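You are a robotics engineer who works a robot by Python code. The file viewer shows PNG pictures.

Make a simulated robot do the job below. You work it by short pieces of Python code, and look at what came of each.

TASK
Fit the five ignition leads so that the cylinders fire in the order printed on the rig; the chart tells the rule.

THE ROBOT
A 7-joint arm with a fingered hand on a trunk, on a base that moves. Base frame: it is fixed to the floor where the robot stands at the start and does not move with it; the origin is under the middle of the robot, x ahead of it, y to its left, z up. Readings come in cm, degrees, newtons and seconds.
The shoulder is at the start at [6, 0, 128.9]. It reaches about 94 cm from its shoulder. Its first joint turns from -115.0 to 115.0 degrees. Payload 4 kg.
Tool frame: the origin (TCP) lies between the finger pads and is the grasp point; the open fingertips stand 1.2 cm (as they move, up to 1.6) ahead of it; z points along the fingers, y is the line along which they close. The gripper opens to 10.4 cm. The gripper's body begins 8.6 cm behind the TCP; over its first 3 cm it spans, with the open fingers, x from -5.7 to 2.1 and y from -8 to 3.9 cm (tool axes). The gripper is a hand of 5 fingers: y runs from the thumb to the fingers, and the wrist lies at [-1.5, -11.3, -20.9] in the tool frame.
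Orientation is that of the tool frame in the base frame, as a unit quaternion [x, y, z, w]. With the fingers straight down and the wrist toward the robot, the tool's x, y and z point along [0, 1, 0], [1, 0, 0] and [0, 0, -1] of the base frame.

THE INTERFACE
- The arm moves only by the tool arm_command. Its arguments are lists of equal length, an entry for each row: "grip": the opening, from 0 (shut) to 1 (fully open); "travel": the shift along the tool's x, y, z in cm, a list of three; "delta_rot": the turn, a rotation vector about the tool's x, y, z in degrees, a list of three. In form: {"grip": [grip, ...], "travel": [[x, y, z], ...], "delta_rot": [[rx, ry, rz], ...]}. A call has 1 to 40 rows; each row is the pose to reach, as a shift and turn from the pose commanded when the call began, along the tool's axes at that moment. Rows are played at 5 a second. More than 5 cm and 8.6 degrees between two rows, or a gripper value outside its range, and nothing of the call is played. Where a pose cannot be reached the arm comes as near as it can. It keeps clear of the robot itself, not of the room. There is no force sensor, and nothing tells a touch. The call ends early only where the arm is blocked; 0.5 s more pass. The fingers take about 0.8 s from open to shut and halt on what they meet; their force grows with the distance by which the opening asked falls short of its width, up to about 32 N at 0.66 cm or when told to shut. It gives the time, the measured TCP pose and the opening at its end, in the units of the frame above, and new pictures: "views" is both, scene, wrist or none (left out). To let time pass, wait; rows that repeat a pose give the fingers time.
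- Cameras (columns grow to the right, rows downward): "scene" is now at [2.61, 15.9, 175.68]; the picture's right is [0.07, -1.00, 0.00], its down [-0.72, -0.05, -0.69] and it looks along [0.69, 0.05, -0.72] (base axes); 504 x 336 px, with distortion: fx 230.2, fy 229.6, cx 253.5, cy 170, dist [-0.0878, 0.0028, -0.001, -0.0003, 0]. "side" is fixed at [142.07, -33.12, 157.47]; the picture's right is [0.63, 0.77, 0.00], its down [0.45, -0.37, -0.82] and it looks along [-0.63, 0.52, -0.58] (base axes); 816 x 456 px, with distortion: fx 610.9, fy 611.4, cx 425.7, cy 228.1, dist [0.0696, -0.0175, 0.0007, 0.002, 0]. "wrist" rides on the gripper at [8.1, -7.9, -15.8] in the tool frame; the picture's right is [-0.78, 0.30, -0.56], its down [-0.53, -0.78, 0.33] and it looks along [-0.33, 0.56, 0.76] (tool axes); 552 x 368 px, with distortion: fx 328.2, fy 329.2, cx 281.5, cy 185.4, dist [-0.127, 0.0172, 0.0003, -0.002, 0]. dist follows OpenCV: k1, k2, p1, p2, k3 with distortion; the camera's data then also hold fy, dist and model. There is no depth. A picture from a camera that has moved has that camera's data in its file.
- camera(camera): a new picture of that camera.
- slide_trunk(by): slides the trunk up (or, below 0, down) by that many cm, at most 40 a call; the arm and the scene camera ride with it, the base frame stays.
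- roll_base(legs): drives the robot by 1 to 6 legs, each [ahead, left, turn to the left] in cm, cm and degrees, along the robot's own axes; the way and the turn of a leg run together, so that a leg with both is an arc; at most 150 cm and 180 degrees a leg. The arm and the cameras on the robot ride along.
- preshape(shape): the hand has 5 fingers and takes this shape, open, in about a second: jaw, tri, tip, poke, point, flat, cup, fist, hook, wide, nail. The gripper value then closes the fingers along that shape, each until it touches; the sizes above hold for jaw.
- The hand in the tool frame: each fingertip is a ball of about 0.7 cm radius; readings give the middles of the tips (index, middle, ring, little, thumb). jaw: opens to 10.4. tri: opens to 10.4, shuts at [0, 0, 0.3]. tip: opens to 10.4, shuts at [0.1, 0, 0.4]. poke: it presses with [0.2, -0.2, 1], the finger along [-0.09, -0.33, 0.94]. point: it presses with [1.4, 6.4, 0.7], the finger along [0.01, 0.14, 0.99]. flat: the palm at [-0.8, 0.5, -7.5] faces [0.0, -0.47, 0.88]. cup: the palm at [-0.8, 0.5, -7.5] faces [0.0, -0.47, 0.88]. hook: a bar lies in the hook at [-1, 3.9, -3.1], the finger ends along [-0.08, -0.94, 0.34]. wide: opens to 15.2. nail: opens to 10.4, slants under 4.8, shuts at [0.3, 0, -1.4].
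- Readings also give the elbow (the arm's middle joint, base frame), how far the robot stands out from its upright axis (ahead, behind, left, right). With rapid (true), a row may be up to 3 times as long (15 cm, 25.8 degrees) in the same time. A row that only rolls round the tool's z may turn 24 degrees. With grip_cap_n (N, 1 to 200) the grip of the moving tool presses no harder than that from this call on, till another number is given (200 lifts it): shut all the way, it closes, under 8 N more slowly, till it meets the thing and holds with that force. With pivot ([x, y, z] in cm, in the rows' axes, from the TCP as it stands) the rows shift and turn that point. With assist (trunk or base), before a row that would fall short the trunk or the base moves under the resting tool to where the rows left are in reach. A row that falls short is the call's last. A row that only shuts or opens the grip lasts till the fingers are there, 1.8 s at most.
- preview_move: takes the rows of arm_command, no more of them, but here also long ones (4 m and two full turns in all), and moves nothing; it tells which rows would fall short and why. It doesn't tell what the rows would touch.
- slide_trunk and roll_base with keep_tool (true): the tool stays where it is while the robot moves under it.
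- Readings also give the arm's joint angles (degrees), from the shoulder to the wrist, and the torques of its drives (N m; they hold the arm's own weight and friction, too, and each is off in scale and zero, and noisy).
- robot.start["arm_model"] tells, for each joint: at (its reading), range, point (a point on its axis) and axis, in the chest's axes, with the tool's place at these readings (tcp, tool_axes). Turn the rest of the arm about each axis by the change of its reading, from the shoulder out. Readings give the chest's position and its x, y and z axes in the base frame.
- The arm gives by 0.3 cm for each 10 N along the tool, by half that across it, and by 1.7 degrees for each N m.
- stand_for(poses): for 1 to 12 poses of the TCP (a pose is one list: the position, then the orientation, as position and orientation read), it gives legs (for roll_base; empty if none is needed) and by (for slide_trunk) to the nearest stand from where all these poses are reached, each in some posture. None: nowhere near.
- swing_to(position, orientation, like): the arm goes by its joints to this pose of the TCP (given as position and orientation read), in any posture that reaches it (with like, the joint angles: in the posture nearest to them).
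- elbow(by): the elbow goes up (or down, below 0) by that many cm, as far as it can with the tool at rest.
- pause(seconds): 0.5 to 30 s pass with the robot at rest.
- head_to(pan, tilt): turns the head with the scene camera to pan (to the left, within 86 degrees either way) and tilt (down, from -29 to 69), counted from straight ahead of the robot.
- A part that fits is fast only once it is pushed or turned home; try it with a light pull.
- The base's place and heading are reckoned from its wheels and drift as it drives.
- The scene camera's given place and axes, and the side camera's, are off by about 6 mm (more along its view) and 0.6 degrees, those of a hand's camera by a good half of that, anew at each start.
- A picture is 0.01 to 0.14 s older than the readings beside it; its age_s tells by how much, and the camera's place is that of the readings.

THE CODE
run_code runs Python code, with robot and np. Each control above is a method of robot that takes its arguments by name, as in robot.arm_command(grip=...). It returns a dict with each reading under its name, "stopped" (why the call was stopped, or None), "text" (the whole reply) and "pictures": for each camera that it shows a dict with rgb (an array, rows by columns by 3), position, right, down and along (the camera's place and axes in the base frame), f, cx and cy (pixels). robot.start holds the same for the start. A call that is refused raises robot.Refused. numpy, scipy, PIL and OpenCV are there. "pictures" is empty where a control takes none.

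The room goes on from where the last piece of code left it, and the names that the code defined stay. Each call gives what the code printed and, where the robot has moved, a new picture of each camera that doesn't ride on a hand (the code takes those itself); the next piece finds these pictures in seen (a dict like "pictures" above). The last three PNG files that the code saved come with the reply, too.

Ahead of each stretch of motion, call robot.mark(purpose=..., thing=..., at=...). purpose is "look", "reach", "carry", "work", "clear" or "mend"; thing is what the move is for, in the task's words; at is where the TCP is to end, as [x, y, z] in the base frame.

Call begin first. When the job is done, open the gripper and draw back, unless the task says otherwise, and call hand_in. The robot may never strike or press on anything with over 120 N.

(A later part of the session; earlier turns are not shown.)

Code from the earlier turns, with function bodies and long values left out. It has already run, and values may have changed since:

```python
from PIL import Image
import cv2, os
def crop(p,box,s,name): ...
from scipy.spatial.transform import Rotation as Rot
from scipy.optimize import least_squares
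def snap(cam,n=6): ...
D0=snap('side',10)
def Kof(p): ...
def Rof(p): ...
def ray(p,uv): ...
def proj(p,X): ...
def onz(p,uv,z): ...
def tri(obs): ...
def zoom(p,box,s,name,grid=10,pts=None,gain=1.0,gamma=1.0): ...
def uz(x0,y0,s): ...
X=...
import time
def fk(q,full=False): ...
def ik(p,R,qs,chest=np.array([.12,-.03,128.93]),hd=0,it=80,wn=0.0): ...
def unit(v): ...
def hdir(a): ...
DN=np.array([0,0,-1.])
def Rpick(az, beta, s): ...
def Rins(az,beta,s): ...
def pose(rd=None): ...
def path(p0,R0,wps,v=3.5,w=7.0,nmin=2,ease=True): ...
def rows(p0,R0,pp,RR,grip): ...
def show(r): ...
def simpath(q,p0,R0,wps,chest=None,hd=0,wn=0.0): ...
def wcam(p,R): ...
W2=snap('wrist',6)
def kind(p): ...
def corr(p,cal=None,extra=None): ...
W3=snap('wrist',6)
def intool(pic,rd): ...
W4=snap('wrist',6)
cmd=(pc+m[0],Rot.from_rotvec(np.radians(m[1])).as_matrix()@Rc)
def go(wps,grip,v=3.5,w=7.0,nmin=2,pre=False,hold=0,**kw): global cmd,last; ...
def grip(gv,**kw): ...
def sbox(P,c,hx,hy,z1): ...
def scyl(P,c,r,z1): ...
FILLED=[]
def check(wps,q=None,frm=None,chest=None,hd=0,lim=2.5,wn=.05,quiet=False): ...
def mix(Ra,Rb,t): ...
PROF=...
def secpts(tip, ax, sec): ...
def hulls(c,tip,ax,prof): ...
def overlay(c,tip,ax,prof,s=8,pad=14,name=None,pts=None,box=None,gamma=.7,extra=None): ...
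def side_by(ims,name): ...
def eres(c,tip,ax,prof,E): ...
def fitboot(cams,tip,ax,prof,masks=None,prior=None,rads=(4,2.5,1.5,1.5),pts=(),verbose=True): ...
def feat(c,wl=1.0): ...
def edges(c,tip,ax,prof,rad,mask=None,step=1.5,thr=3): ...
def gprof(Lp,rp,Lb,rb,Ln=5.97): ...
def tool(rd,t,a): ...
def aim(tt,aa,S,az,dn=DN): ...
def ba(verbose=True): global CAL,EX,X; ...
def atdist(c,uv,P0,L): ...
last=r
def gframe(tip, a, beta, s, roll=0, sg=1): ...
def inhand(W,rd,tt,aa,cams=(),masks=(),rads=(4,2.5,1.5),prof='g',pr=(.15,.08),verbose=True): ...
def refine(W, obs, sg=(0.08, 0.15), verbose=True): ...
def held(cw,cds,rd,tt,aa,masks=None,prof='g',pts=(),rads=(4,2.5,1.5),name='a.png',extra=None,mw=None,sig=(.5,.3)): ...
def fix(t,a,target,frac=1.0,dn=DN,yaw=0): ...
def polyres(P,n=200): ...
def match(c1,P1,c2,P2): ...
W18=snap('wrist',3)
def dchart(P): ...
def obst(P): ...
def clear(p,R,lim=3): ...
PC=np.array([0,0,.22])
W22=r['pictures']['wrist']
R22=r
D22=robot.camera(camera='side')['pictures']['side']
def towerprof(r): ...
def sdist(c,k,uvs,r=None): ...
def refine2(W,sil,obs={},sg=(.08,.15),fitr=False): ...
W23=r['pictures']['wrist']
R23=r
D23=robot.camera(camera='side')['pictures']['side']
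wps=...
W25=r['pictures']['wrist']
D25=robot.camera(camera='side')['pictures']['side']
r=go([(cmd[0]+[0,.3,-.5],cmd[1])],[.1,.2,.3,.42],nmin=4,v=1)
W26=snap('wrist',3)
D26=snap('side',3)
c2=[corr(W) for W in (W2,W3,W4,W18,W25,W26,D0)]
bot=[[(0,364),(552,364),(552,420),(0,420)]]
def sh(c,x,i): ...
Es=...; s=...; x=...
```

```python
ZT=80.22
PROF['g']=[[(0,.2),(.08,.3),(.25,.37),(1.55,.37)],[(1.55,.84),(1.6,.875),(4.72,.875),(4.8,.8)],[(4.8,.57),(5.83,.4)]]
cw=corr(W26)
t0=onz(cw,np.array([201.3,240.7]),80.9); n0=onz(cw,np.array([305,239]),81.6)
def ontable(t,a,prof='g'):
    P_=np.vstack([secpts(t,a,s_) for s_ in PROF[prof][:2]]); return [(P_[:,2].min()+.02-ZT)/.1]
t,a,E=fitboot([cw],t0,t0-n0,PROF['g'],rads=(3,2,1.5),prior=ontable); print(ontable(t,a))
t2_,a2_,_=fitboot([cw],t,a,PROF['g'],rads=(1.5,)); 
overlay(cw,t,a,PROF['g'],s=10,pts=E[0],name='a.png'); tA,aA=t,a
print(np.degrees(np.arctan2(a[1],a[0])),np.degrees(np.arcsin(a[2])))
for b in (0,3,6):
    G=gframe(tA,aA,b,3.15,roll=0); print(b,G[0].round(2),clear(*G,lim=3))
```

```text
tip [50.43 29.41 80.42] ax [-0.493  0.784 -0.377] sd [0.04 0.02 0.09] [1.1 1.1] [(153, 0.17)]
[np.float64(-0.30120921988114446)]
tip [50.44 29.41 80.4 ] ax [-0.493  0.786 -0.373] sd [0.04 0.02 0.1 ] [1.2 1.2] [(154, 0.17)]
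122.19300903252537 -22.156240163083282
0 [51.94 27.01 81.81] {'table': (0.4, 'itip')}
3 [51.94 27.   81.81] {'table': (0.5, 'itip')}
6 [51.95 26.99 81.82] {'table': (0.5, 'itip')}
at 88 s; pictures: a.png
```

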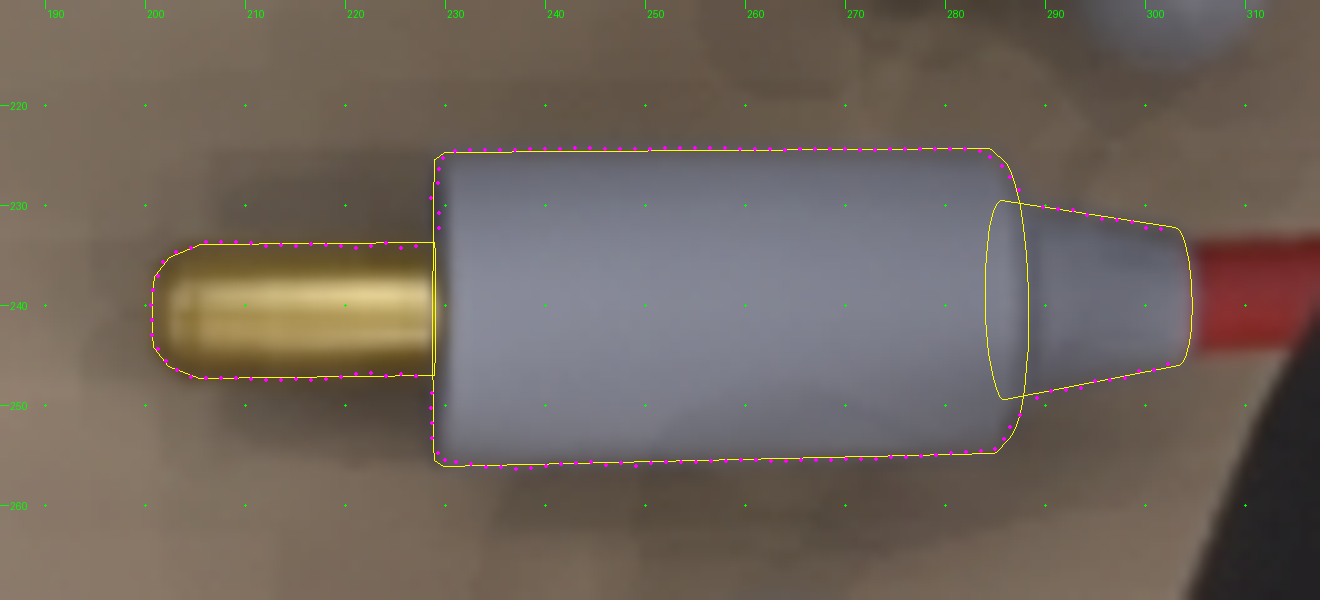

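```python
class Cam:
    def __init__(s,c):
        s.c=c; s.R=Rof(c); s.p=np.array(c['position'],float); s.k=np.array(c['dist']); s.f=np.array([c['f'],c['fy']]); s.o=np.array([c['cx'],c['cy']]); s.kind=kind(c); s.F=None
    def pr(s,P):
        Y=(P-s.p)@s.R.T; n=Y[...,:2]/Y[...,2:]; x,y=n[...,0],n[...,1]; r2=x*x+y*y; k=s.k; g=1+k[0]*r2+k[1]*r2*r2
        return np.stack([x*g+2*k[2]*x*y+k[3]*(r2+2*x*x),y*g+k[2]*(r2+2*y*y)+2*k[3]*x*y],-1)*s.f+s.o
    def feat(s):
        if s.F is None:
            a=cv2.GaussianBlur(s.c['rgb'].astype(np.float32),(3,3),.5)+6; t=a.sum(2,keepdims=True); s.F=np.concatenate([a/t*400,np.log(t)*40],2)
        return s.F
    def out(s):
        q={k:v for k,v in s.c.items() if k[0]!='_'}; q.update(position=s.p,right=s.R[0],down=s.R[1],along=s.R[2]); return q
def hullsamp(cam,P,step):
    U=cam.pr(P); i=cv2.convexHull(U.astype(np.float32),returnPoints=False).ravel(); h=U[i]; Ph=P[i]; cl=np.vstack([h,h[:1]]); Pc=np.vstack([Ph,Ph[:1]])
    e=np.diff(cl,axis=0); l=np.linalg.norm(e,axis=1)+1e-9; L=np.r_[0,np.cumsum(l)]; t=np.arange(step/2,L[-1],step); j=np.searchsorted(L,t,'right')-1; fr=((t-L[j])/l[j])[:,None]
    Q=Pc[j]*(1-fr)+Pc[j+1]*fr; n=np.c_[e[j,1],-e[j,0]]/l[j,None]; u=cam.pr(Q); n*=np.sign(((u-h.mean(0))*n).sum(1))[:,None]
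    return Q,u,n,h
def inside(h,u,m=0):
    e=np.roll(h,-1,0)-h; l=np.linalg.norm(e,axis=1); ok=l>1e-4; n=np.c_[e[:,1],-e[:,0]][ok]/l[ok,None]; h_=h[ok]; n*=np.sign(((h_-h.mean(0))*n).sum(1))[:,None]
    return ((u@n.T)-(h_*n).sum(1)).max(1)<m
def search(cam,u,n,rad,wl,thr=3):
    ts=np.arange(-rad-.5,rad+.51,.25); Q=(u[:,None]+ts[None,:,None]*n[:,None]).astype(np.float32)
    V=cv2.remap(cam.feat(),Q[...,0],Q[...,1],cv2.INTER_LINEAR,borderMode=cv2.BORDER_REPLICATE)*np.array([1,1,1,wl],np.float32)
    G=np.linalg.norm(V[:,4:]-V[:,:-4],axis=2); tt=ts[2:-2]; m=(G*np.exp(-.5*(tt/(1.5*rad))**2)).argmax(1); g=G[np.arange(len(G)),m]
    wv=np.maximum(G-.6*g[:,None],0)*(np.abs(np.arange(len(tt))[None]-m[:,None])<=3); d=(wv@tt)/(wv.sum(1)+1e-9)
    H_,W_=cam.c['rgb'].shape[:2]
    return d,(g>thr)&(m>0)&(m<len(tt)-1)&(u[:,0]>2)&(u[:,1]>2)&(u[:,0]<W_-3)&(u[:,1]<H_-3)
def solids():
    o={k:secpts(X[k],-DN,towerprof(.95)) for k in ('tY','t2','t3','t4','tC','coil')}
    o['cap']=secpts(np.r_[X['tC'][:2],91.15],-DN,[(0,5.3),(.4,5.75),(4,5.75)]); o['coilB']=secpts(np.r_[X['coil'][:2],91.4],-DN,[(0,2.9),(10,2.8)])
    for k in FILLED: o['b'+k]=secpts(X[k],DN,[(0,.9),(3.3,.9),(4.4,.5)] if k[0]!='w' else [(0,1.05),(3.6,1.05),(4.6,.5)])
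    return o
def hidden(cam,Q,u,occ,skip=None,m=1.2):
    hid=np.zeros(len(u),bool); dq=np.linalg.norm((Q-cam.p)[:,:2],axis=1)
    for k,(P,h) in occ.items():
        if k==skip or (k=='cap' and cam.p[2]>92.5) or (k=='coilB' and skip=='coil' and cam.p[2]>92): continue
        near=np.linalg.norm((P.mean(0)-cam.p)[:2])-(5.5 if k=='cap' else 2.7 if k=='coilB' else .9 if (cam.p[2]<P[:,2].max()) else -.9)
        hid|=inside(h,u,m)&(near<dq)
    return hid
def occl(cam,S):
    o={}
    for k,P in S.items():
        Y=(P-cam.p)@cam.R.T
        if Y[:,2].min()>2 and np.abs(Y[:,:2]/Y[:,2:]).max()<1.5: o[k]=(P,cv2.convexHull(cam.pr(P).astype(np.float32)).reshape(-1,2).astype(float))
    return o
def fingers(rd):
    p,R=pose(rd); f=np.array(rd['fingertips']); T=lambda v:p+R@np.array(v); o=[]
    for k in (0,1): o+=[(T(f[k]),T(f[k]+[.1,.9,-1.4]),.68),(T(f[k]+[.1,.9,-1.4]),T([f[k][0],3.3,-3.6]),.85)]
    o+=[(T(f[4]),T(f[4]+[0,-.9,-1.3]),.8),(T(f[4]+[0,-.9,-1.3]),T([f[4][0]/2,-2.9,-4]),1.0),(T([0,-2.9,-4.3]),T([.1,-3.3,-7.5]),1.75)]
    return o
def byfingers(cam,Q,caps,m=.06):
    hid=np.zeros(len(Q),bool); d=Q-cam.p; L=np.linalg.norm(d,axis=1); d/=L[:,None]
    for a,b,r in caps:
        for t in np.linspace(0,1,5):
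            c=a+(b-a)*t-cam.p; al=d@c; hid|=(c@c-al*al<(r+m)**2)&(al<L+.3)
    return hid
def camfit(cam,rd,keys,S,rads=(4,2.5,1.5),sg=(.1,.2),bh=()):
    p0,R0=cam.p.copy(),cam.R.copy(); e=np.zeros(6); s_=np.r_[[sg[0]]*3,[sg[1]]*3]; caps=fingers(rd)
    def st(e): cam.p=p0+R0.T@e[:3]; cam.R=Rot.from_rotvec(np.radians(e[3:])).as_matrix()@R0
    for rad in rads:
        occ=occl(cam,S); A=[]
        for k in keys:
            if k not in occ: continue
            Q,u,n,h=hullsamp(cam,S[k],2.5); d,ok=search(cam,u,n,rad,.6,thr=8); ok&=~hidden(cam,Q,u,occ,k,2)&~byfingers(cam,Q,caps,.2)&(Q[:,2]>X[k][2]-2.0)
            if k in FILLED: ok&=Q[:,2]<X[k][2]-.2
            for h2 in bh: ok&=~inside(h2,u,3)
            A.append((Q[ok],n[ok],(u*n).sum(1)[ok]+d[ok]))
        Q,n,b=[np.concatenate(v) for v in zip(*A)]
        for it in range(4):
            st(e); r=(cam.pr(Q)*n).sum(1)-b; J=np.zeros((len(r),6))
            for i in range(6): st(e+np.eye(6)[i]*.01); J[:,i]=((cam.pr(Q)*n).sum(1)-b-r)/.01
            w=1/(1+(r/(.35*rad))**2)/.9**2; e=e-np.linalg.solve(J.T@(J*w[:,None])+np.diag(1/s_**2),J.T@(w*r)+e/s_**2)
        st(e)
    cam.dbg=cam.pr(Q)-n*r[:,None]; return e,len(r),np.median(np.abs(r))
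def bootfit(cams,t,a,prof,rd,S,prior=None,rads=(3,2,1.5,1.2),caps=None):
    t=np.array(t,float); a=unit(a); caps=fingers(rd) if caps is None else caps; occs=[occl(c,S) for c in cams]; PR=PROF[prof]
    for rad in rads:
        A=[]
        for c,occ in zip(cams,occs):
            hs=[hullsamp(c,secpts(t,a,sec),1.5 if c.kind=='wrist' else 1) for sec in PR]; B=[]
            for i,(Q,u,n,h) in enumerate(hs):
                d,ok=search(c,u,n,rad if c.kind=='wrist' else min(rad,1.6),(.12 if i==0 else .8) if prof=='g' else 1.5)
                for k in range(3):
                    if k!=i: ok&=~inside(hs[k][3],u,1.0)
                ok&=~hidden(c,Q,u,occ)&~byfingers(c,Q,caps)&((t-Q)@a<PR[2][-1][0]-.15)
                B.append((Q[ok],n[ok],(u*n).sum(1)[ok]+d[ok]))
            A.append([np.concatenate(v) for v in zip(*B)])
        u1=unit(np.cross(a,[.3,.5,.8])); u2=np.cross(a,u1); x=np.zeros(5); t0,a0=t,a; cen=t0-3*a0
        def un(x):
            Qm=Rot.from_rotvec(x[3]*u1+x[4]*u2).as_matrix(); return Qm,cen+x[:3]+Qm@(t0-cen),Qm@a0
        def f(x):
            Qm,t,a=un(x); r=[(c.pr((Q-cen)@Qm.T+cen+x[:3])*n).sum(1)-b for c,(Q,n,b) in zip(cams,A)]
            return np.concatenate(r+([np.array(prior(t,a))] if prior else []))
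        N=sum(len(v[0]) for v in A)
        for it in range(4):
            r=f(x); J=np.array([(f(x+d)-r)/.002 for d in np.eye(5)*.002]).T; w=np.ones(len(r)); w[:N]=1/(1+(r[:N]/(.33*rad))**2)/.8**2
            Hh=J.T@(J*w[:,None])+np.eye(5)*.5; x=x-np.linalg.solve(Hh,J.T@(w*r))
        _,t,a=un(x)
    o=0; q=[]
    for c,(Q,n,b) in zip(cams,A):
        rr=r[o:o+len(Q)]; o+=len(Q); c.pts=c.pr(Q)+n*(b-(c.pr(Q)*n).sum(1))[:,None]; q.append((len(rr),round(float((np.abs(rr)<.6).mean()),2) if len(rr) else 0))
    return t,a,q
def pinblob(cam,guess,rad=30):
    x0,y0=int(guess[0]-rad),int(guess[1]-rad); a=cam.c['rgb'][y0:y0+2*rad,x0:x0+2*rad].astype(float)+3; s=a.sum(2)
    m=((a[...,1]-a[...,2])/s>.105)&(a[...,1]/a[...,0]>.68); n,lab,st,ce=cv2.connectedComponentsWithStats(cv2.morphologyEx(m.astype(np.uint8),cv2.MORPH_OPEN,np.ones((3,3))))
    c=[(np.linalg.norm(ce[i]+[x0,y0]-guess),i) for i in range(1,n) if 40<st[i,4]<500]
    return ce[min(c)[1]]+[x0,y0] if c else None
def look(W,D,rd,tt,aa,keys,prof='g',name=None,target=None):
    T0=time.time(); S=solids(); p,R=pose(rd); f=np.array(rd['fingertips']); m=(f[0]+f[1])/4+f[4]/2
    cw=Cam(corr(W)); cd=Cam(corr(D,None,DSH)); t,a=p+R@tt,R@aa
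    if prof=='g':
        g=cw.pr(t-.75*a); b=pinblob(cw,g)
        if b is not None:
            d=ray(cw.c,b); P1=cw.p+d*((t-.75*a-cw.p)@d); s=(tt-m)@aa; piv=t-s*a; sh=(P1-(t-.75*a)); lat=sh-(sh@a)*a
            a2=unit(t-.75*a+lat-piv); t=t-.75*a+lat+.75*a2; a=a2
    e=camfit(cw,rd,keys,S,bh=[hullsamp(cw,secpts(t,a,sec),3)[3] for sec in PROF[prof][:2]]) if keys else None
    c0=Cam(corr(W)); Qm=cw.R.T@c0.R; t=cw.p+Qm@(t-c0.p); a=Qm@a; p=cw.p+Qm@(p-c0.p); R=Qm@R
    def prior(t,a):
        t_=R.T@(t-p);a_=R.T@a; off=t_-((t_-m)@a_)*a_-m
        return np.r_[off[1]/.15,off[2]/.35,(a_-aa)/.15]
    t,a,q1=bootfit([cw],t,a,prof,rd,S,prior,rads=(4,2.5,1.5)); t1,a1=t,a
    t,a,q=bootfit([cw,cd],t,a,prof,rd,S,prior,rads=(2,1.5,1.2))
    t_=R.T@(t-p);a_=R.T@a; s=(t_-m)@a_
    info=dict(t=t,a=a,tt=t_,aa=a_,q=q,t1=t1,a1=a1,cams=[cw,cd],e=e,s=s,off=t_-s*a_-m,dt=time.time()-T0,prof=prof,target=target,time=rd['t'])
    if name: report(info,name)
    return info
def report(I,name=None,ret=False):
    tg=0 if I['target'] is None else I['target']; a_=I['aa']
    print('t',I['time'],'tip',(I['t']-tg).round(2),'ax',I['a'].round(3),'| wrist only',(I['t1']-tg).round(2),I['a1'].round(2),'q',I['q'],'\n   in tool',I['tt'].round(2),'pitch',np.degrees(np.arctan2(a_[2],a_[0])).round(1),'yaw',np.degrees(np.arcsin(a_[1])).round(1),'s',I['s'].round(2),'off',I['off'].round(2),'cam',None if I['e'] is None else (I['e'][0].round(2),I['e'][1],round(I['e'][2],2)),'dt',round(I['dt'],2))
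    ims=[overlay(c.out(),I['t'],I['a'],PROF[I['prof']],s=5 if c.kind=='wrist' else 13,pts=np.vstack([c.pts]+([c.dbg] if hasattr(c,'dbg') else [])),pad=28 if c.kind=='wrist' else 8,extra=I['target']) for c in I['cams']]
    if name: side_by(ims,name)
    return ims
DSH=np.array([0,0,0,0,-.01,0]); TW=['t2','t4','tC','t3','tY']
n_aa=unit([1,0,.05]); 
I=look(W22,D22,R22,PC+3.5*n_aa,n_aa,TW,name='a.png',target=X['t4'])
I=look(W23,D23,R23,I['tt'],I['aa'],TW,name='b.png',target=X['t4'])
```

```text
t 71.6 tip [-0.27 -0.26  1.59] ax [-0.093 -0.061 -0.994] | wrist only [-0.58 -0.22  1.52] [-0.11 -0.05 -0.99] q [(77, 0.97), (30, 0.97)] 
   in tool [ 3.52 -0.21  0.45] pitch 0.3 yaw -6.1 s 3.48 off [0.03 0.24 0.18] cam (array([ 0.06, -0.07, -0.13,  0.29,  0.06, -0.12]), 183, np.float64(0.22)) dt 0.49
t 76.0 tip [0.38 0.44 0.01] ax [ 0.15   0.085 -0.985] | wrist only [ 0.03  0.47 -0.03] [ 0.08  0.09 -0.99] q [(67, 0.94), (27, 0.81)] 
   in tool [3.69 0.44 0.75] pitch 6.0 yaw 3.5 s 3.62 off [-0.02  0.26  0.03] cam (array([-0.04, -0.06, -0.23,  0.16,  0.12, -0.05]), 134, np.float64(0.23)) dt 0.34
at 88 s; pictures: a.png, b.png
```

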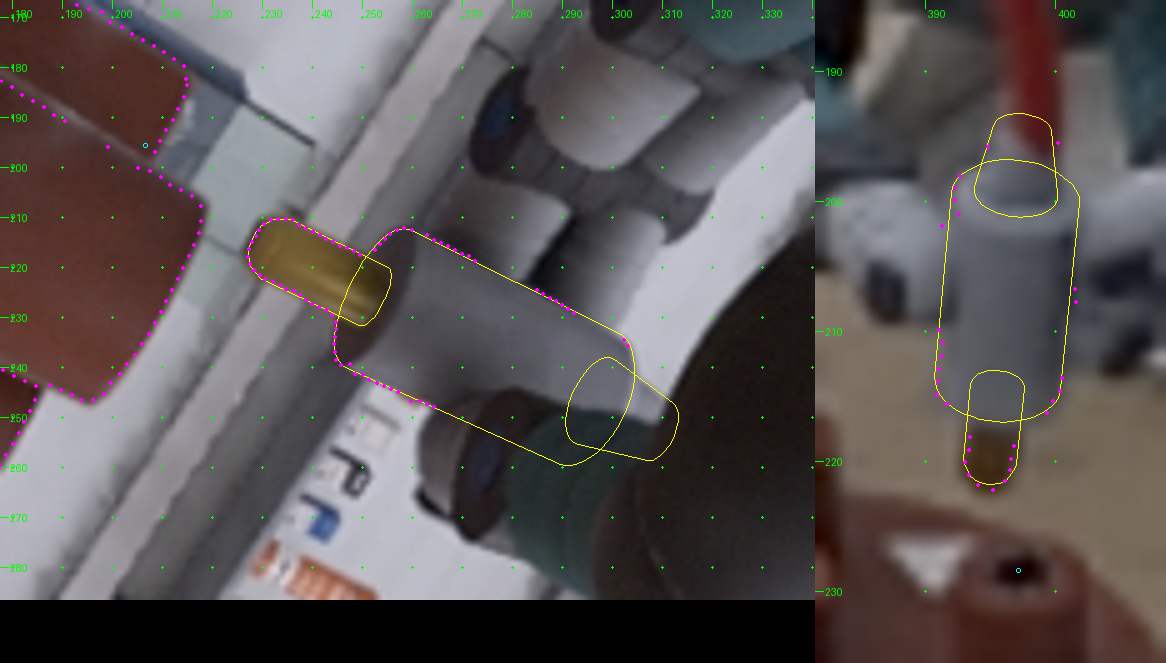

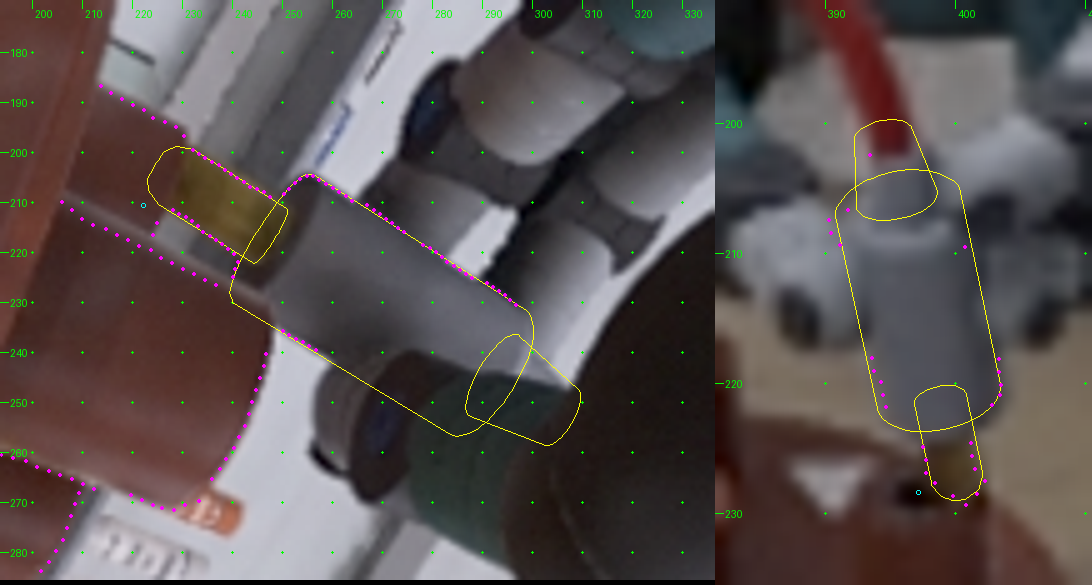

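```python
PC=np.array([0,0,.27])
G=gframe(tA,aA,3,3.15,roll=0); G=(G[0]+(cmd[0]-pose()[0])*.6,G[1])
check([G],lim=3)
go([(G[0]+[.3,-.4,.35],mix(cmd[1],G[1],.6)),G],[.42,.3],v=1,w=6)
W27=snap('wrist',2); R27=last; cw=corr(W27)
t,a,q=bootfit([Cam(cw)],tA,aA,'g',R27,solids(),ontable,rads=(4,2.5,1.5)); print(q)
p,R=pose(); print('in tool',(R.T@(t-p)).round(2),(R.T@a).round(3),'at x=0:',(R.T@(t-p)-R.T@a*(R.T@(t-p))[0]/(R.T@a)[0]).round(2))
overlay(cw,t,a,PROF['g'],s=6,pad=45,name='a.png')
aa=unit([1,0,.05]); tt=PC+3.15*aa
H=aim(tt,aa,X['t4']+[0,0,1.4],-8)
wps=[(cmd[0]+[.5,-.5,7],mix(cmd[1],H[1],.12)),(np.array([57,24,97.5]),mix(cmd[1],H[1],.5)),(H[0]+[-3,.5,2.5],mix(cmd[1],H[1],.9)),H]
check(wps,lim=4); print(clear(*aim(tt,aa,X['t4']+[0,0,-1.55],-8)))
```

```text
7 rows q [-48.  79. -13.  89.  32. -24. -23.] err 0.0 margin 62 elbow [ 29.  26. 135.] {'table': (0.5, 'itip', 6)}
t 90.4 pos [51.9, 27.04, 81.83] w 3.17 stopped None 
 q [-48.9, 79.4, -13.9, 89.4, 31.1, -23.8, -21.0] tq [0.58, -15.11, -2.07, -1.33, 0.06, -0.59, 0.01] 
 tips [0.92, 2.16, 0.41] [0.04, -2.37, 0.35] elbow [28.63, 26.01, 135.54] chest [0.18, 0.28, 129.05]
 err [-0.12 -0.04  0.01] [-0.04  0.12  0.18]
[(11, 0.73)]
in tool [2.8  0.18 0.49] [0.998 0.054 0.045] at x=0: [0.   0.03 0.36]
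15 rows q [-49.  92. -39.  87.  16. -75. -51.] err 0.0 margin 40 elbow [ 29.  27. 128.] {'table': (1.8, 'itip', 0), 't2': (3.4, 'tbase', 14), 't4': (3.1, 'itip', 14), 'tC': (3.6, 'tip1', 14)}
{'cap': (2.2, 'tbase'), 'tY': (1.7, 'tmid'), 't2': (0.6, 'tmid'), 't3': (2.3, 'ttip'), 't4': (0.3, 'itip'), 'tC': (0.7, 'tip1')}
at 90 s; pictures: scene, side, a.png
```

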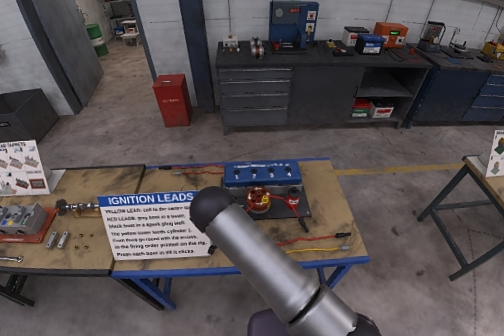

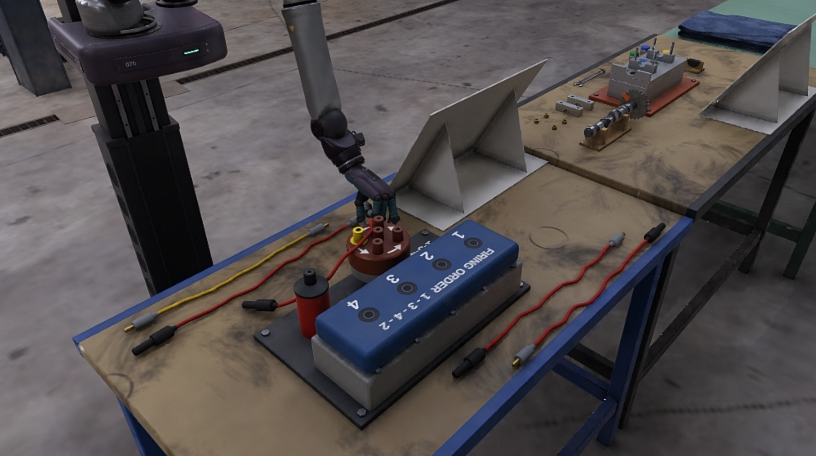

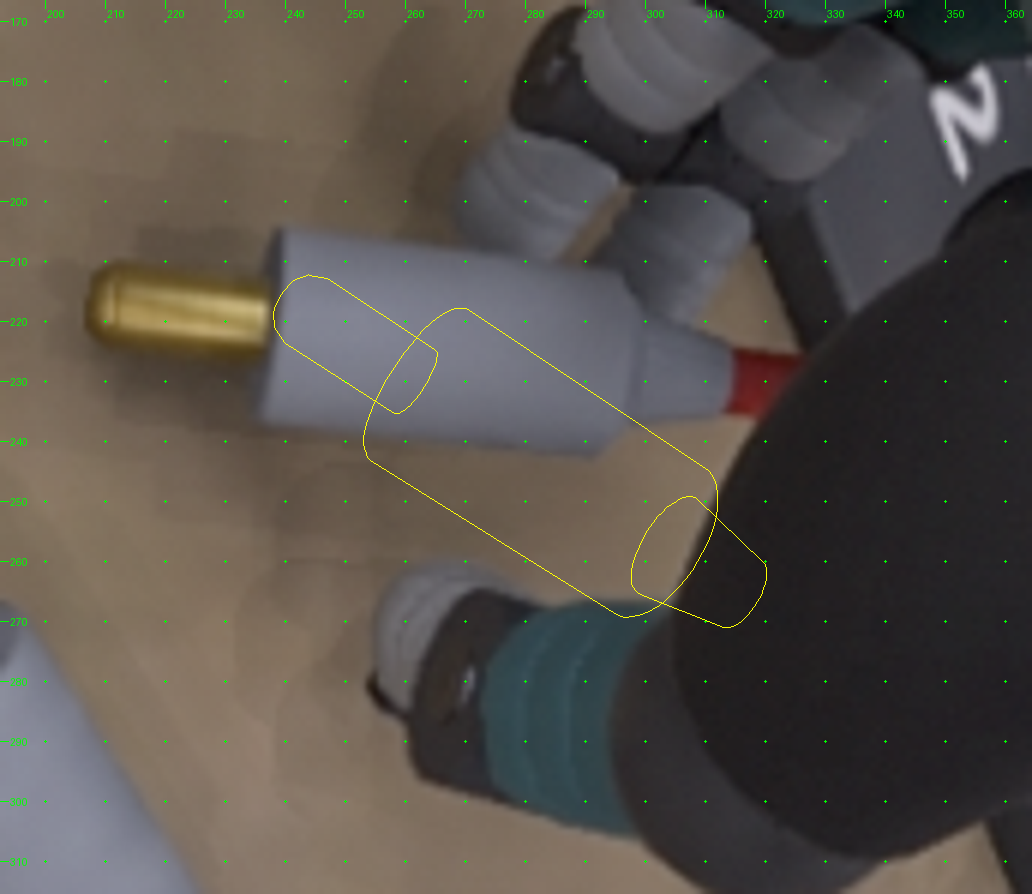

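```python
def guess(c,uvt,uvn,L=5.83,zt=None,dist=None):
    out=[]
    t0=onz(c,np.array(uvt,float),zt) if zt is not None else c['position']+dist*ray(c,np.array(uvt,float))
    return [(t0,unit(t0-n)) for n in atdist(c,np.array(uvn,float),t0,L)]
for t0,a0 in guess(cw,(206.8,217),(314,230),zt=80.45)+[(onz(cw,np.array([206.8,217]),80.45),unit(onz(cw,np.array([206.8,217]),80.45)-onz(cw,np.array([314,230]),84)))]:
    c=Cam(cw); t,a,q=bootfit([c],t0,a0,'g',R27,solids(),None,rads=(4,2.5,1.5,1.2)); print(t.round(2),a.round(3),q,ontable(t,a))
print('in tool',(R.T@(t-p)).round(2),(R.T@a).round(3))
overlay(cw,t,a,PROF['g'],s=6,pad=30,name='a.png',pts=c.pts)
D27=snap('side',2); S27=snap('scene',2)
side_by([zoom(D27,(320,170,420,260),8,None,gamma=.6),zoom(W27,(300,100,552,368),3,None,gamma=.6,grid=20)],'b.png')
```

```text
[48.56 30.13 80.39] [-0.663  0.473 -0.581] [(152, 0.97)] [np.float64(-0.09795861527209127)]
[48.67 30.1  80.25] [-0.636  0.465 -0.616] [(149, 0.97)] [np.float64(-1.4117317471605872)]
[48.56 30.13 80.39] [-0.664  0.473 -0.58 ] [(152, 0.96)] [np.float64(-0.059635208265689243)]
in tool [ 4.63 -1.16 -0.08] [ 0.903 -0.306  0.301]
at 90 s; pictures: a.png, b.png
```

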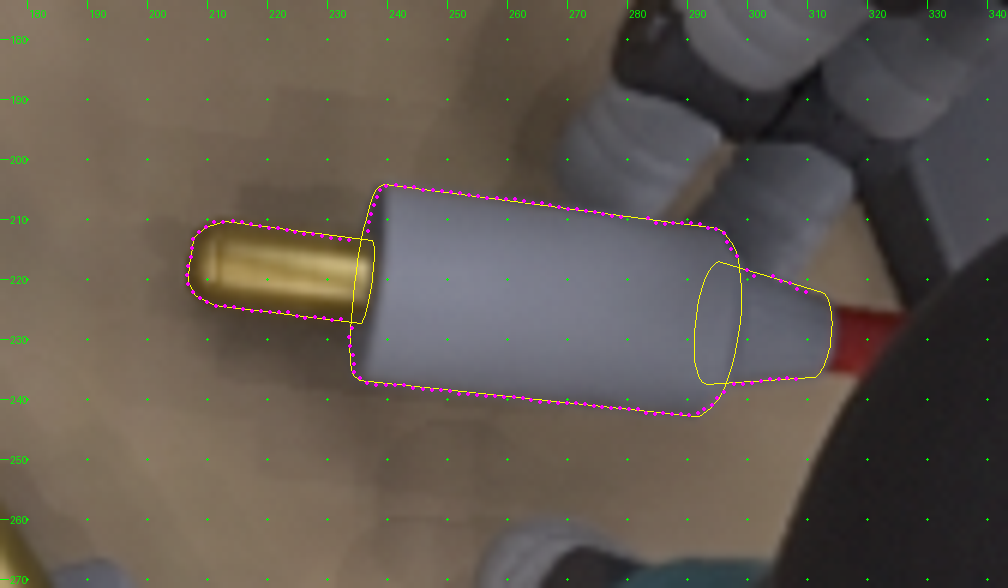

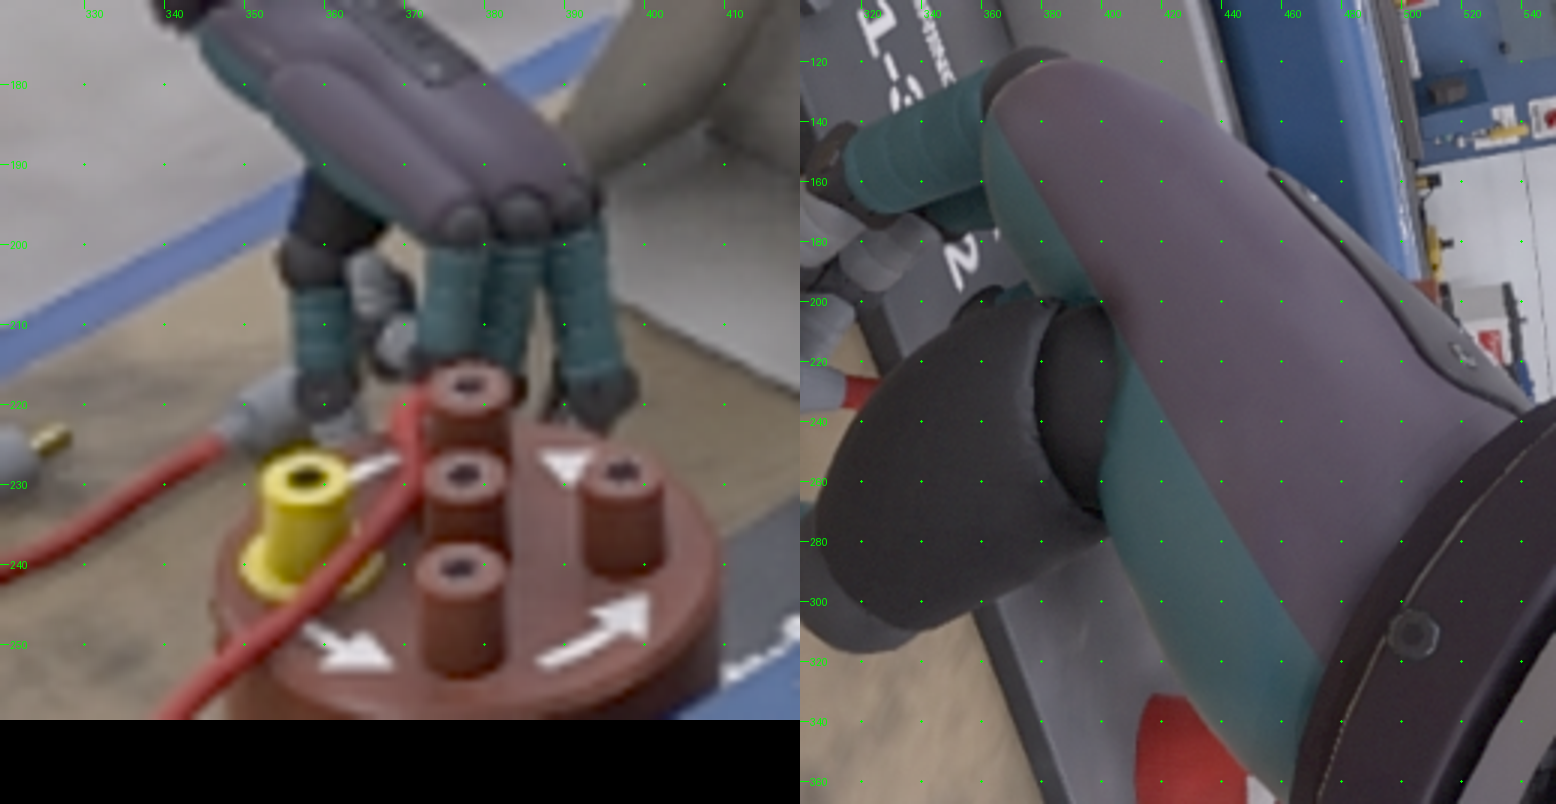

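```python
tA,aA=t,a
G=gframe(tA,aA,3,3.15,roll=0); G=(G[0]+(cmd[0]-pose()[0])*.6,G[1])
check([G],lim=3)
go([G],[.36,.32],v=1,w=6)
def loose(W,rd,t,a,prof='g',cams=(),prior=None,name='a.png',rads=(5,3,2,1.5,1.2),blob=True):
    c=Cam(corr(W)); cs=[c]+[Cam(corr(d,None,DSH) if kind(d)=='side' else corr(d)) for d in cams]
    if prof=='g' and blob:
        b=pinblob(c,c.pr(t-.75*a),40)
        if b is not None: d=ray(c.c,b); t=c.p+d*((t-.75*a-c.p)@d)+.75*a
    t,a,q=bootfit(cs,t,a,prof,rd,solids(),prior,rads=rads); p,R=pose(rd); t_=R.T@(t-p); a_=R.T@a
    print('boot',t.round(2),a.round(3),q,'table',np.round(ontable(t,a,prof)[0]*.1,2),'| in tool',t_.round(2),a_.round(3),'at x=0',(t_-a_*t_[0]/a_[0]).round(2),'s',round(t_[0]/a_[0],2))
    if name: side_by([overlay(c.out(),t,a,PROF[prof],s=6 if c.kind=='wrist' else 12,pad=35 if c.kind=='wrist' else 10,pts=c.pts) for c in cs],name)
    return t,a
W28=snap('wrist',2); R28=last
t,a=loose(W28,R28,tA,aA)
```

```text
6 rows q [-53.  81. -14.  93.  21. -36. -31.] err 0.0 margin 59 elbow [ 27.  28. 135.] {'table': (0.5, 'itip', 0), 'chart': (2.5, 'imcp', 5)}
t 92.3 pos [50.59, 28.7, 82.44] w 3.53 stopped None 
 q [-55.1, 81.3, -16.9, 93.6, 19.7, -35.3, -27.6] tq [1.18, -15.04, -2.08, -0.49, 0.08, -0.58, 0.06] 
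 tips [0.88, 2.35, 0.41] [-0.03, -2.52, 0.34] elbow [25.65, 28.46, 134.56] chest [0.19, 0.21, 129.06]
 err [-0.01 -0.05 -0.  ] [-0.07 -0.09  0.19]
boot [49.35 30.54 79.71] [-0.532  0.509 -0.677] [(109, 0.97)] table -0.66 | in tool [3.22 0.78 1.19] [0.978 0.109 0.179] at x=0 [0.   0.42 0.6 ] s 3.3
at 92 s; pictures: scene, side, a.png
```

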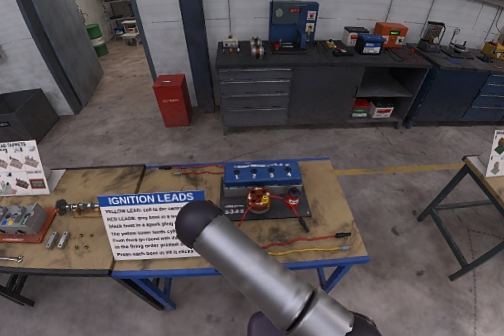

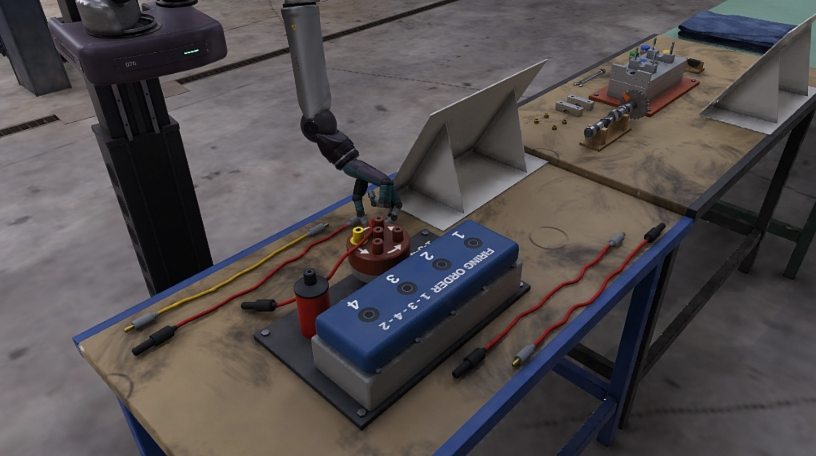

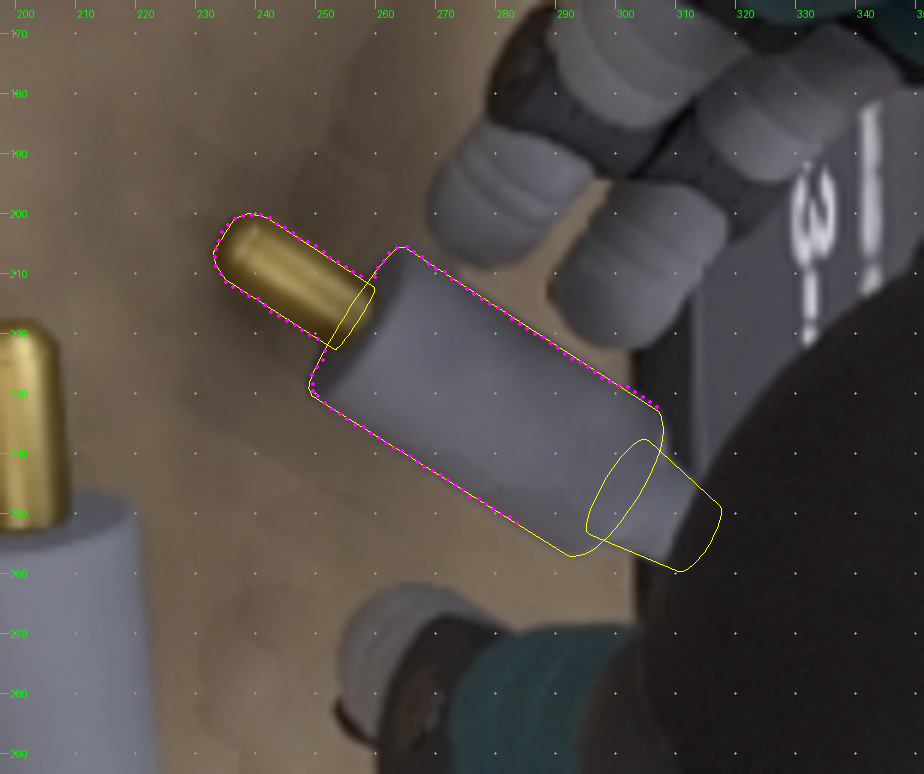

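```python
def fingers(rd):
    p,R=pose(rd); f=np.array(rd['fingertips']); T=lambda v:p+R@np.array(v); o=[]
    for k in (0,1): o+=[(T(f[k]),T(f[k]+[.1,.9,-1.4]),.68),(T(f[k]+[.1,.9,-1.4]),T([f[k][0],3.3,-3.6]),.85)]
    ty=f[4][1]; b=np.array([f[4][0]/2,-2.9+.45*(ty+1.3),-4])
    o+=[(T(f[4]),T(f[4]+[0,-.9,-1.3]),.8),(T(f[4]+[0,-.9,-1.3]),T(b),.95),(T(b+[-.1,0,-.8]),T([-.1,-3.2+.2*(ty+1.3),-7.5]),1.45)]
    return o
t,a=loose(W28,R28,t+[-.4,-.2,.6],a,prior=lambda t,a:[3*ontable(t,a)[0]],blob=False)
c=Cam(corr(W28)); uu=np.array([[x,y] for x in range(230,340,2) for y in range(180,300,2)],float); Q=c.p+ray(c.c,uu)*21
hid=byfingers(c,Q,fingers(R28)); zoom(W28,(220,170,350,300),6,'b.png',pts=uu[hid],gamma=.7)
```

```text
boot [48.61 30.45 80.41] [-0.713  0.485 -0.506] [(121, 0.92)] table -0.01 | in tool [3.31 0.29 0.3 ] [ 0.999 -0.016 -0.037] at x=0 [0.   0.34 0.42] s 3.31
at 92 s; pictures: a.png, b.png
```

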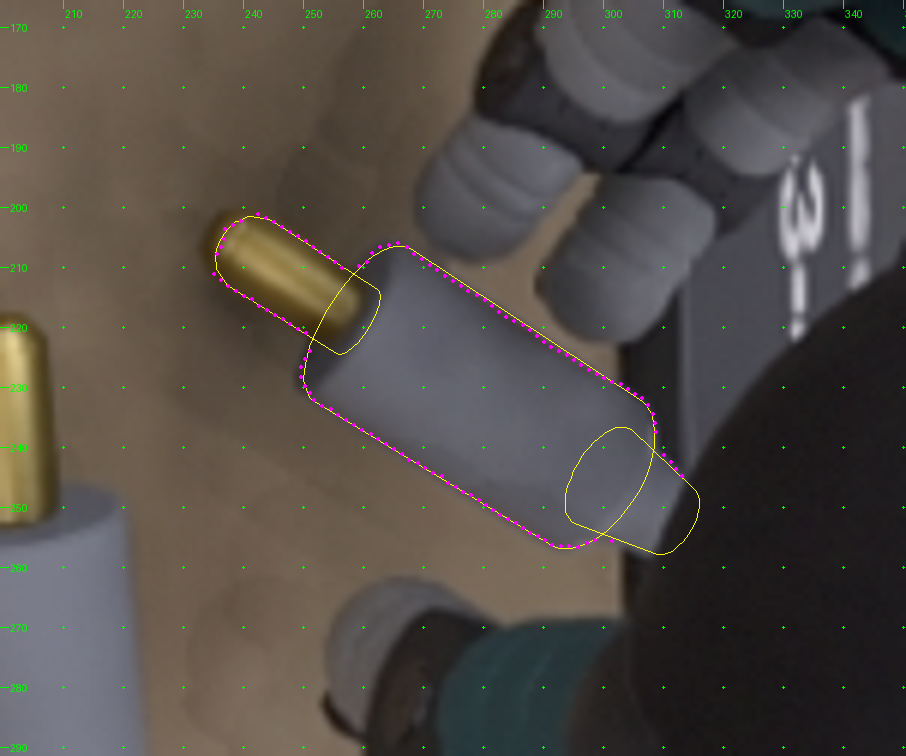

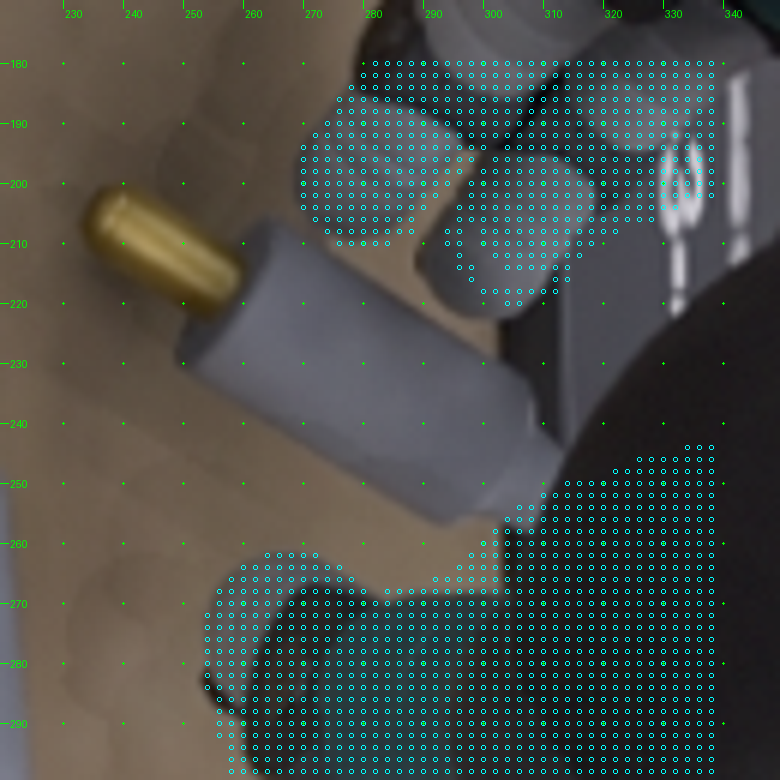

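```python
c=Cam(corr(W28)); uvt=np.array([235.3,204.2])
for z in (80.42,80.2):
  for pit in (-.5,-.6,-.68):
    t0=onz(c.c,uvt,z); a0=unit([-.62,.49,pit])
    t,a=loose(W28,R28,t0,a0,prior=lambda t,a:np.r_[ontable(t,a)[0],(c.pr(t)-uvt)/1.0],blob=False,rads=(4,2,1.5,1.2))
```

```text
boot [48.6  30.52 80.28] [-0.659  0.495 -0.567] [(128, 0.93)] table -0.13 | in tool [3.42 0.34 0.39] [0.999 0.023 0.035] at x=0 [0.   0.26 0.27] s 3.42
boot [48.6  30.52 80.27] [-0.658  0.495 -0.567] [(128, 0.91)] table -0.13 | in tool [3.42 0.34 0.39] [0.999 0.024 0.036] at x=0 [0.   0.25 0.27] s 3.42
boot [48.6  30.52 80.28] [-0.66   0.495 -0.565] [(128, 0.87)] table -0.12 | in tool [3.42 0.33 0.38] [0.999 0.023 0.033] at x=0 [0.   0.26 0.27] s 3.42
boot [48.6  30.52 80.28] [-0.659  0.495 -0.567] [(128, 0.87)] table -0.12 | in tool [3.42 0.34 0.38] [0.999 0.024 0.035] at x=0 [0.   0.25 0.26] s 3.42
boot [48.61 30.52 80.27] [-0.658  0.495 -0.568] [(128, 0.87)] table -0.13 | in tool [3.42 0.34 0.39] [0.999 0.024 0.036] at x=0 [0.   0.26 0.27] s 3.42
boot [48.6  30.52 80.28] [-0.658  0.495 -0.567] [(128, 0.93)] table -0.12 | in tool [3.42 0.34 0.38] [0.999 0.024 0.035] at x=0 [0.   0.25 0.26] s 3.42
at 92 s; pictures: a.png
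```

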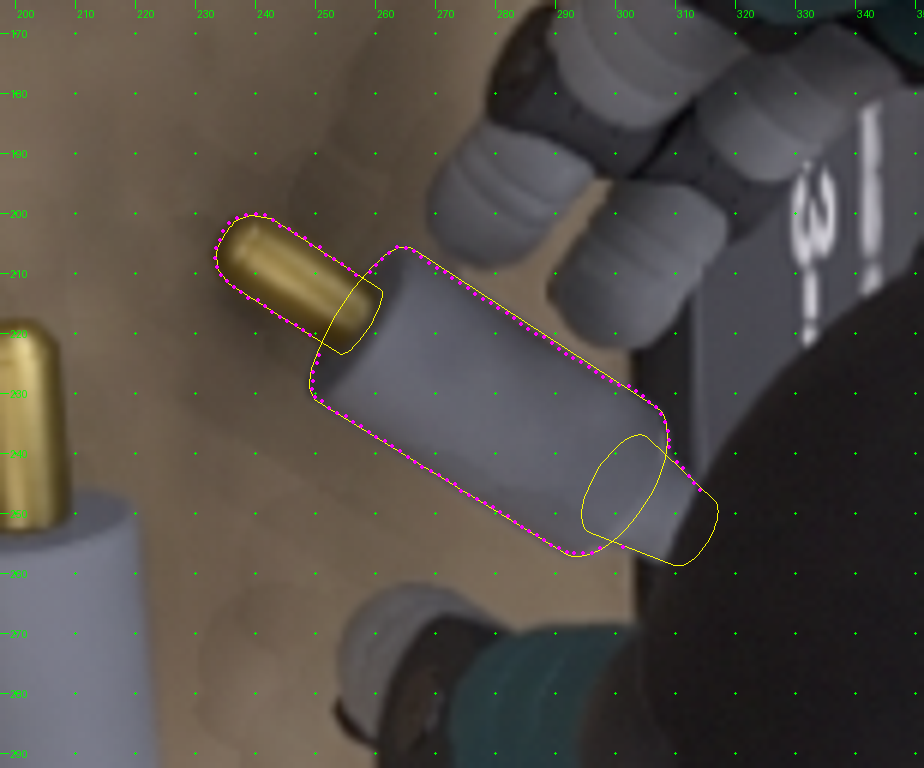

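```python
def peek(r,tt,aa,key,keys=TW,prof='g'):
    D=robot.camera(camera='side')['pictures']['side']; I=look(r['pictures']['wrist'],D,r,tt,aa,keys,prof,target=X[key]); I['W']=r['pictures']['wrist']; I['D']=D; I['r']=r; return I
def good(I): return I['q'][0][0]>30 and I['q'][0][1]>.7 and I['q'][1][0]>10 and I['q'][1][1]>.6 and np.linalg.norm(I['t']-I['t1'])<.7
def stack(Is,name):
    rows_=[]
    for I in Is:
        ims=report(I); h=max(i.height for i in ims); o=Image.new('RGB',(sum(i.width for i in ims),h)); x=0
        for i in ims: o.paste(i,(x,0)); x+=i.width
        rows_.append(o)
    o=Image.new('RGB',(max(i.width for i in rows_),sum(i.height for i in rows_))); y=0
    for i in rows_: o.paste(i,(0,y)); y+=i.height
    o.save(name)
def start_in(I,key,keys=TW,prof='g',depth=.9,up=.4):
    Is=[I]
    for k in range(3):
        if not good(I): print('fit not trusted'); return Is
        d=I['t']-X[key]
        if k>0 and np.linalg.norm(d[:2])<.3 and .08<d[2]<.8 and np.linalg.norm(I['tt']-Is[-2]['tt'])<.35:
            r=go([fix(I['t'],I['a'],X[key]+[0,0,min(d[2],.25)],0),fix(I['t'],I['a'],X[key]-[0,0,depth],0)],0,v=.35,views='wrist'); Is.append(peek(r,I['tt'],I['aa'],key,keys,prof)); return Is
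        r=go([fix(I['t'],I['a'],X[key]+[0,0,up],.8)],0,v=.8,w=4,views='wrist'); I=peek(r,I['tt'],I['aa'],key,keys,prof); Is.append(I)
    print('not settled'); return Is
aa=unit([1,0,.04]); tt=PC+3.15*aa
H=aim(tt,aa,X['t4']+[0,0,1.4],-8)
P1=cmd[0]+cmd[1]@np.array([.27,.22,0])
wps=[(P1+[.5,-.5,7],mix(cmd[1],H[1],.12)),(np.array([56,25,97.5]),mix(cmd[1],H[1],.5)),(H[0]+[-3,.5,2.5],mix(cmd[1],H[1],.9)),H]
check(wps,lim=4)
go([(P1,cmd[1])],[.28,.24],nmin=2)
r=grip(0,grip_cap_n=10,views='wrist'); W29=r['pictures']['wrist']; R29=r; print(r['fingertips'])
robot.mark(purpose='carry',thing='grey boot of the first red lead, to the tower for cylinder 4',at=(X['t4']+[0,0,1.6]).tolist())
r=go(wps,0,v=3.2,w=7,views='wrist'); print(r['fingertips'])
Is=start_in(peek(r,tt,aa,'t4'),'t4')
stack(Is[:2],'a.png')
if len(Is)>2: stack(Is[2:],'b.png')
```

```text
12 rows q [-48.  92. -38.  87.  15. -75. -53.] err 0.0 margin 40 elbow [ 29.  26. 128.] {'table': (2.3, 'itip', 0), 'chart': (2.4, 'imcp', 0), 't2': (3.3, 'tbase', 11), 't4': (3.1, 'itip', 11), 'tC': (3.6, 'tip1', 11)}
t 93.4 pos [50.46, 28.88, 82.13] w 2.75 stopped None 
 q [-55.5, 81.6, -16.8, 93.3, 20.3, -35.1, -27.8] tq [1.02, -14.26, -2.24, -0.69, 0.08, -0.62, 0.04] 
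 tips [0.92, 1.92, 0.35] [0.0, -1.87, 0.18] elbow [25.84, 28.59, 133.99] chest [0.19, 0.21, 129.06]
 err [-0.09 -0.18 -0.17] [-0.14  0.05  0.15]
t 94.7 pos [50.46, 28.88, 82.13] w 1.28 stopped None 
 q [-55.5, 81.6, -16.8, 93.3, 20.3, -35.1, -27.8] tq [0.72, -14.43, -2.65, -0.8, 0.07, -0.68, 0.01] 
 tips [0.84, 1.25, 0.45] [-0.03, -1.5, 0.32] elbow [25.84, 28.59, 133.99] chest [0.19, 0.21, 129.06]
 err [-0.09 -0.18 -0.17] [-0.14  0.05  0.15]
[[0.84, 1.25, 0.45], [-0.79, 1.21, 0.41], [-2.51, -0.75, -5.84], [-3.6, -0.77, -6.28], [-0.03, -1.5, 0.32]]
t 97.8 pos [68.18, 21.27, 98.22] w 1.11 stopped None 
 q [-52.4, 94.9, -43.1, 87.3, 19.5, -73.8, -47.6] tq [1.24, -14.31, -5.03, -0.09, 0.65, -0.77, 0.01] 
 tips [0.87, 1.15, 0.43] [0.09, -1.5, 0.26] elbow [27.29, 27.51, 126.24] chest [0.16, 0.28, 129.08]
 err [-0.16  0.07  0.17] [-0.24 -0.08  0.14]
[[0.87, 1.15, 0.43], [-0.86, 1.24, 0.42], [-2.49, -0.43, -6.51], [-3.68, -0.58, -6.98], [0.09, -1.5, 0.26]]
t 99.2 pos [68.25, 21.15, 96.78] w 1.12 stopped None 
 q [-52.3, 96.2, -43.0, 86.2, 19.6, -72.7, -49.0] tq [0.7, -14.04, -4.79, -0.14, 0.59, -0.65, -0.02] 
 tips [0.87, 1.15, 0.43] [0.09, -1.5, 0.26] elbow [27.51, 27.58, 125.43] chest [0.16, 0.28, 129.08]
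 err [-0.01 -0.04 -0.  ] [-0.05 -0.03  0.1 ]
t 101.0 pos [68.24, 21.22, 95.82] w 1.1 stopped None 
 q [-51.9, 97.5, -42.5, 84.4, 20.4, -72.6, -49.8] tq [1.0, -11.31, -3.29, 0.62, 0.11, 0.16, 0.18] 
 tips [0.87, 1.15, 0.43] [-0.12, -1.45, 0.25] elbow [27.51, 27.5, 124.71] chest [0.18, 0.27, 129.17]
 err [-0.03 -0.06  0.21] [ 0.11 -0.12  0.09]
t 97.8 tip [0.11 0.12 1.67] ax [ 0.009  0.044 -0.999] | wrist only [-0.09  0.05  1.62] [-0.01  0.04 -1.  ] q [(77, 0.99), (39, 0.85)] 
   in tool [3.01 0.06 0.59] pitch 2.3 yaw 2.5 s 2.98 off [-0.01  0.09  0.13] cam (array([-0.08, -0.06,  0.05,  0.15, -0.14, -0.27]), 205, np.float64(0.4)) dt 0.32
t 99.2 tip [-0.01 -0.1   0.27] ax [ 0.005  0.015 -1.   ] | wrist only [-0.18 -0.15  0.23] [-0.01  0.01 -1.  ] q [(57, 0.96), (33, 0.79)] 
   in tool [2.96 0.05 0.6 ] pitch 2.5 yaw 2.9 s 2.93 off [-0.01  0.05  0.13] cam (array([ 0.01, -0.11, -0.09,  0.08, -0.1 , -0.06]), 141, np.float64(0.42)) dt 0.34
t 101.0 tip [-0.5  -0.18 -0.56] ax [-0.101 -0.046 -0.994] | wrist only [-0.33 -0.11 -0.57] [-0.05 -0.02 -1.  ] q [(37, 0.95), (32, 0.69)] 
   in tool [ 2.91 -0.09  0.03] pitch -3.2 yaw -1.5 s 2.97 off [-0.01  0.12 -0.15] cam (array([-0.03,  0.02, -0.04,  0.09, -0.07,  0.05]), 114, np.float64(0.32)) dt 0.37
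at 101 s; pictures: scene, side, a.png, b.png
```

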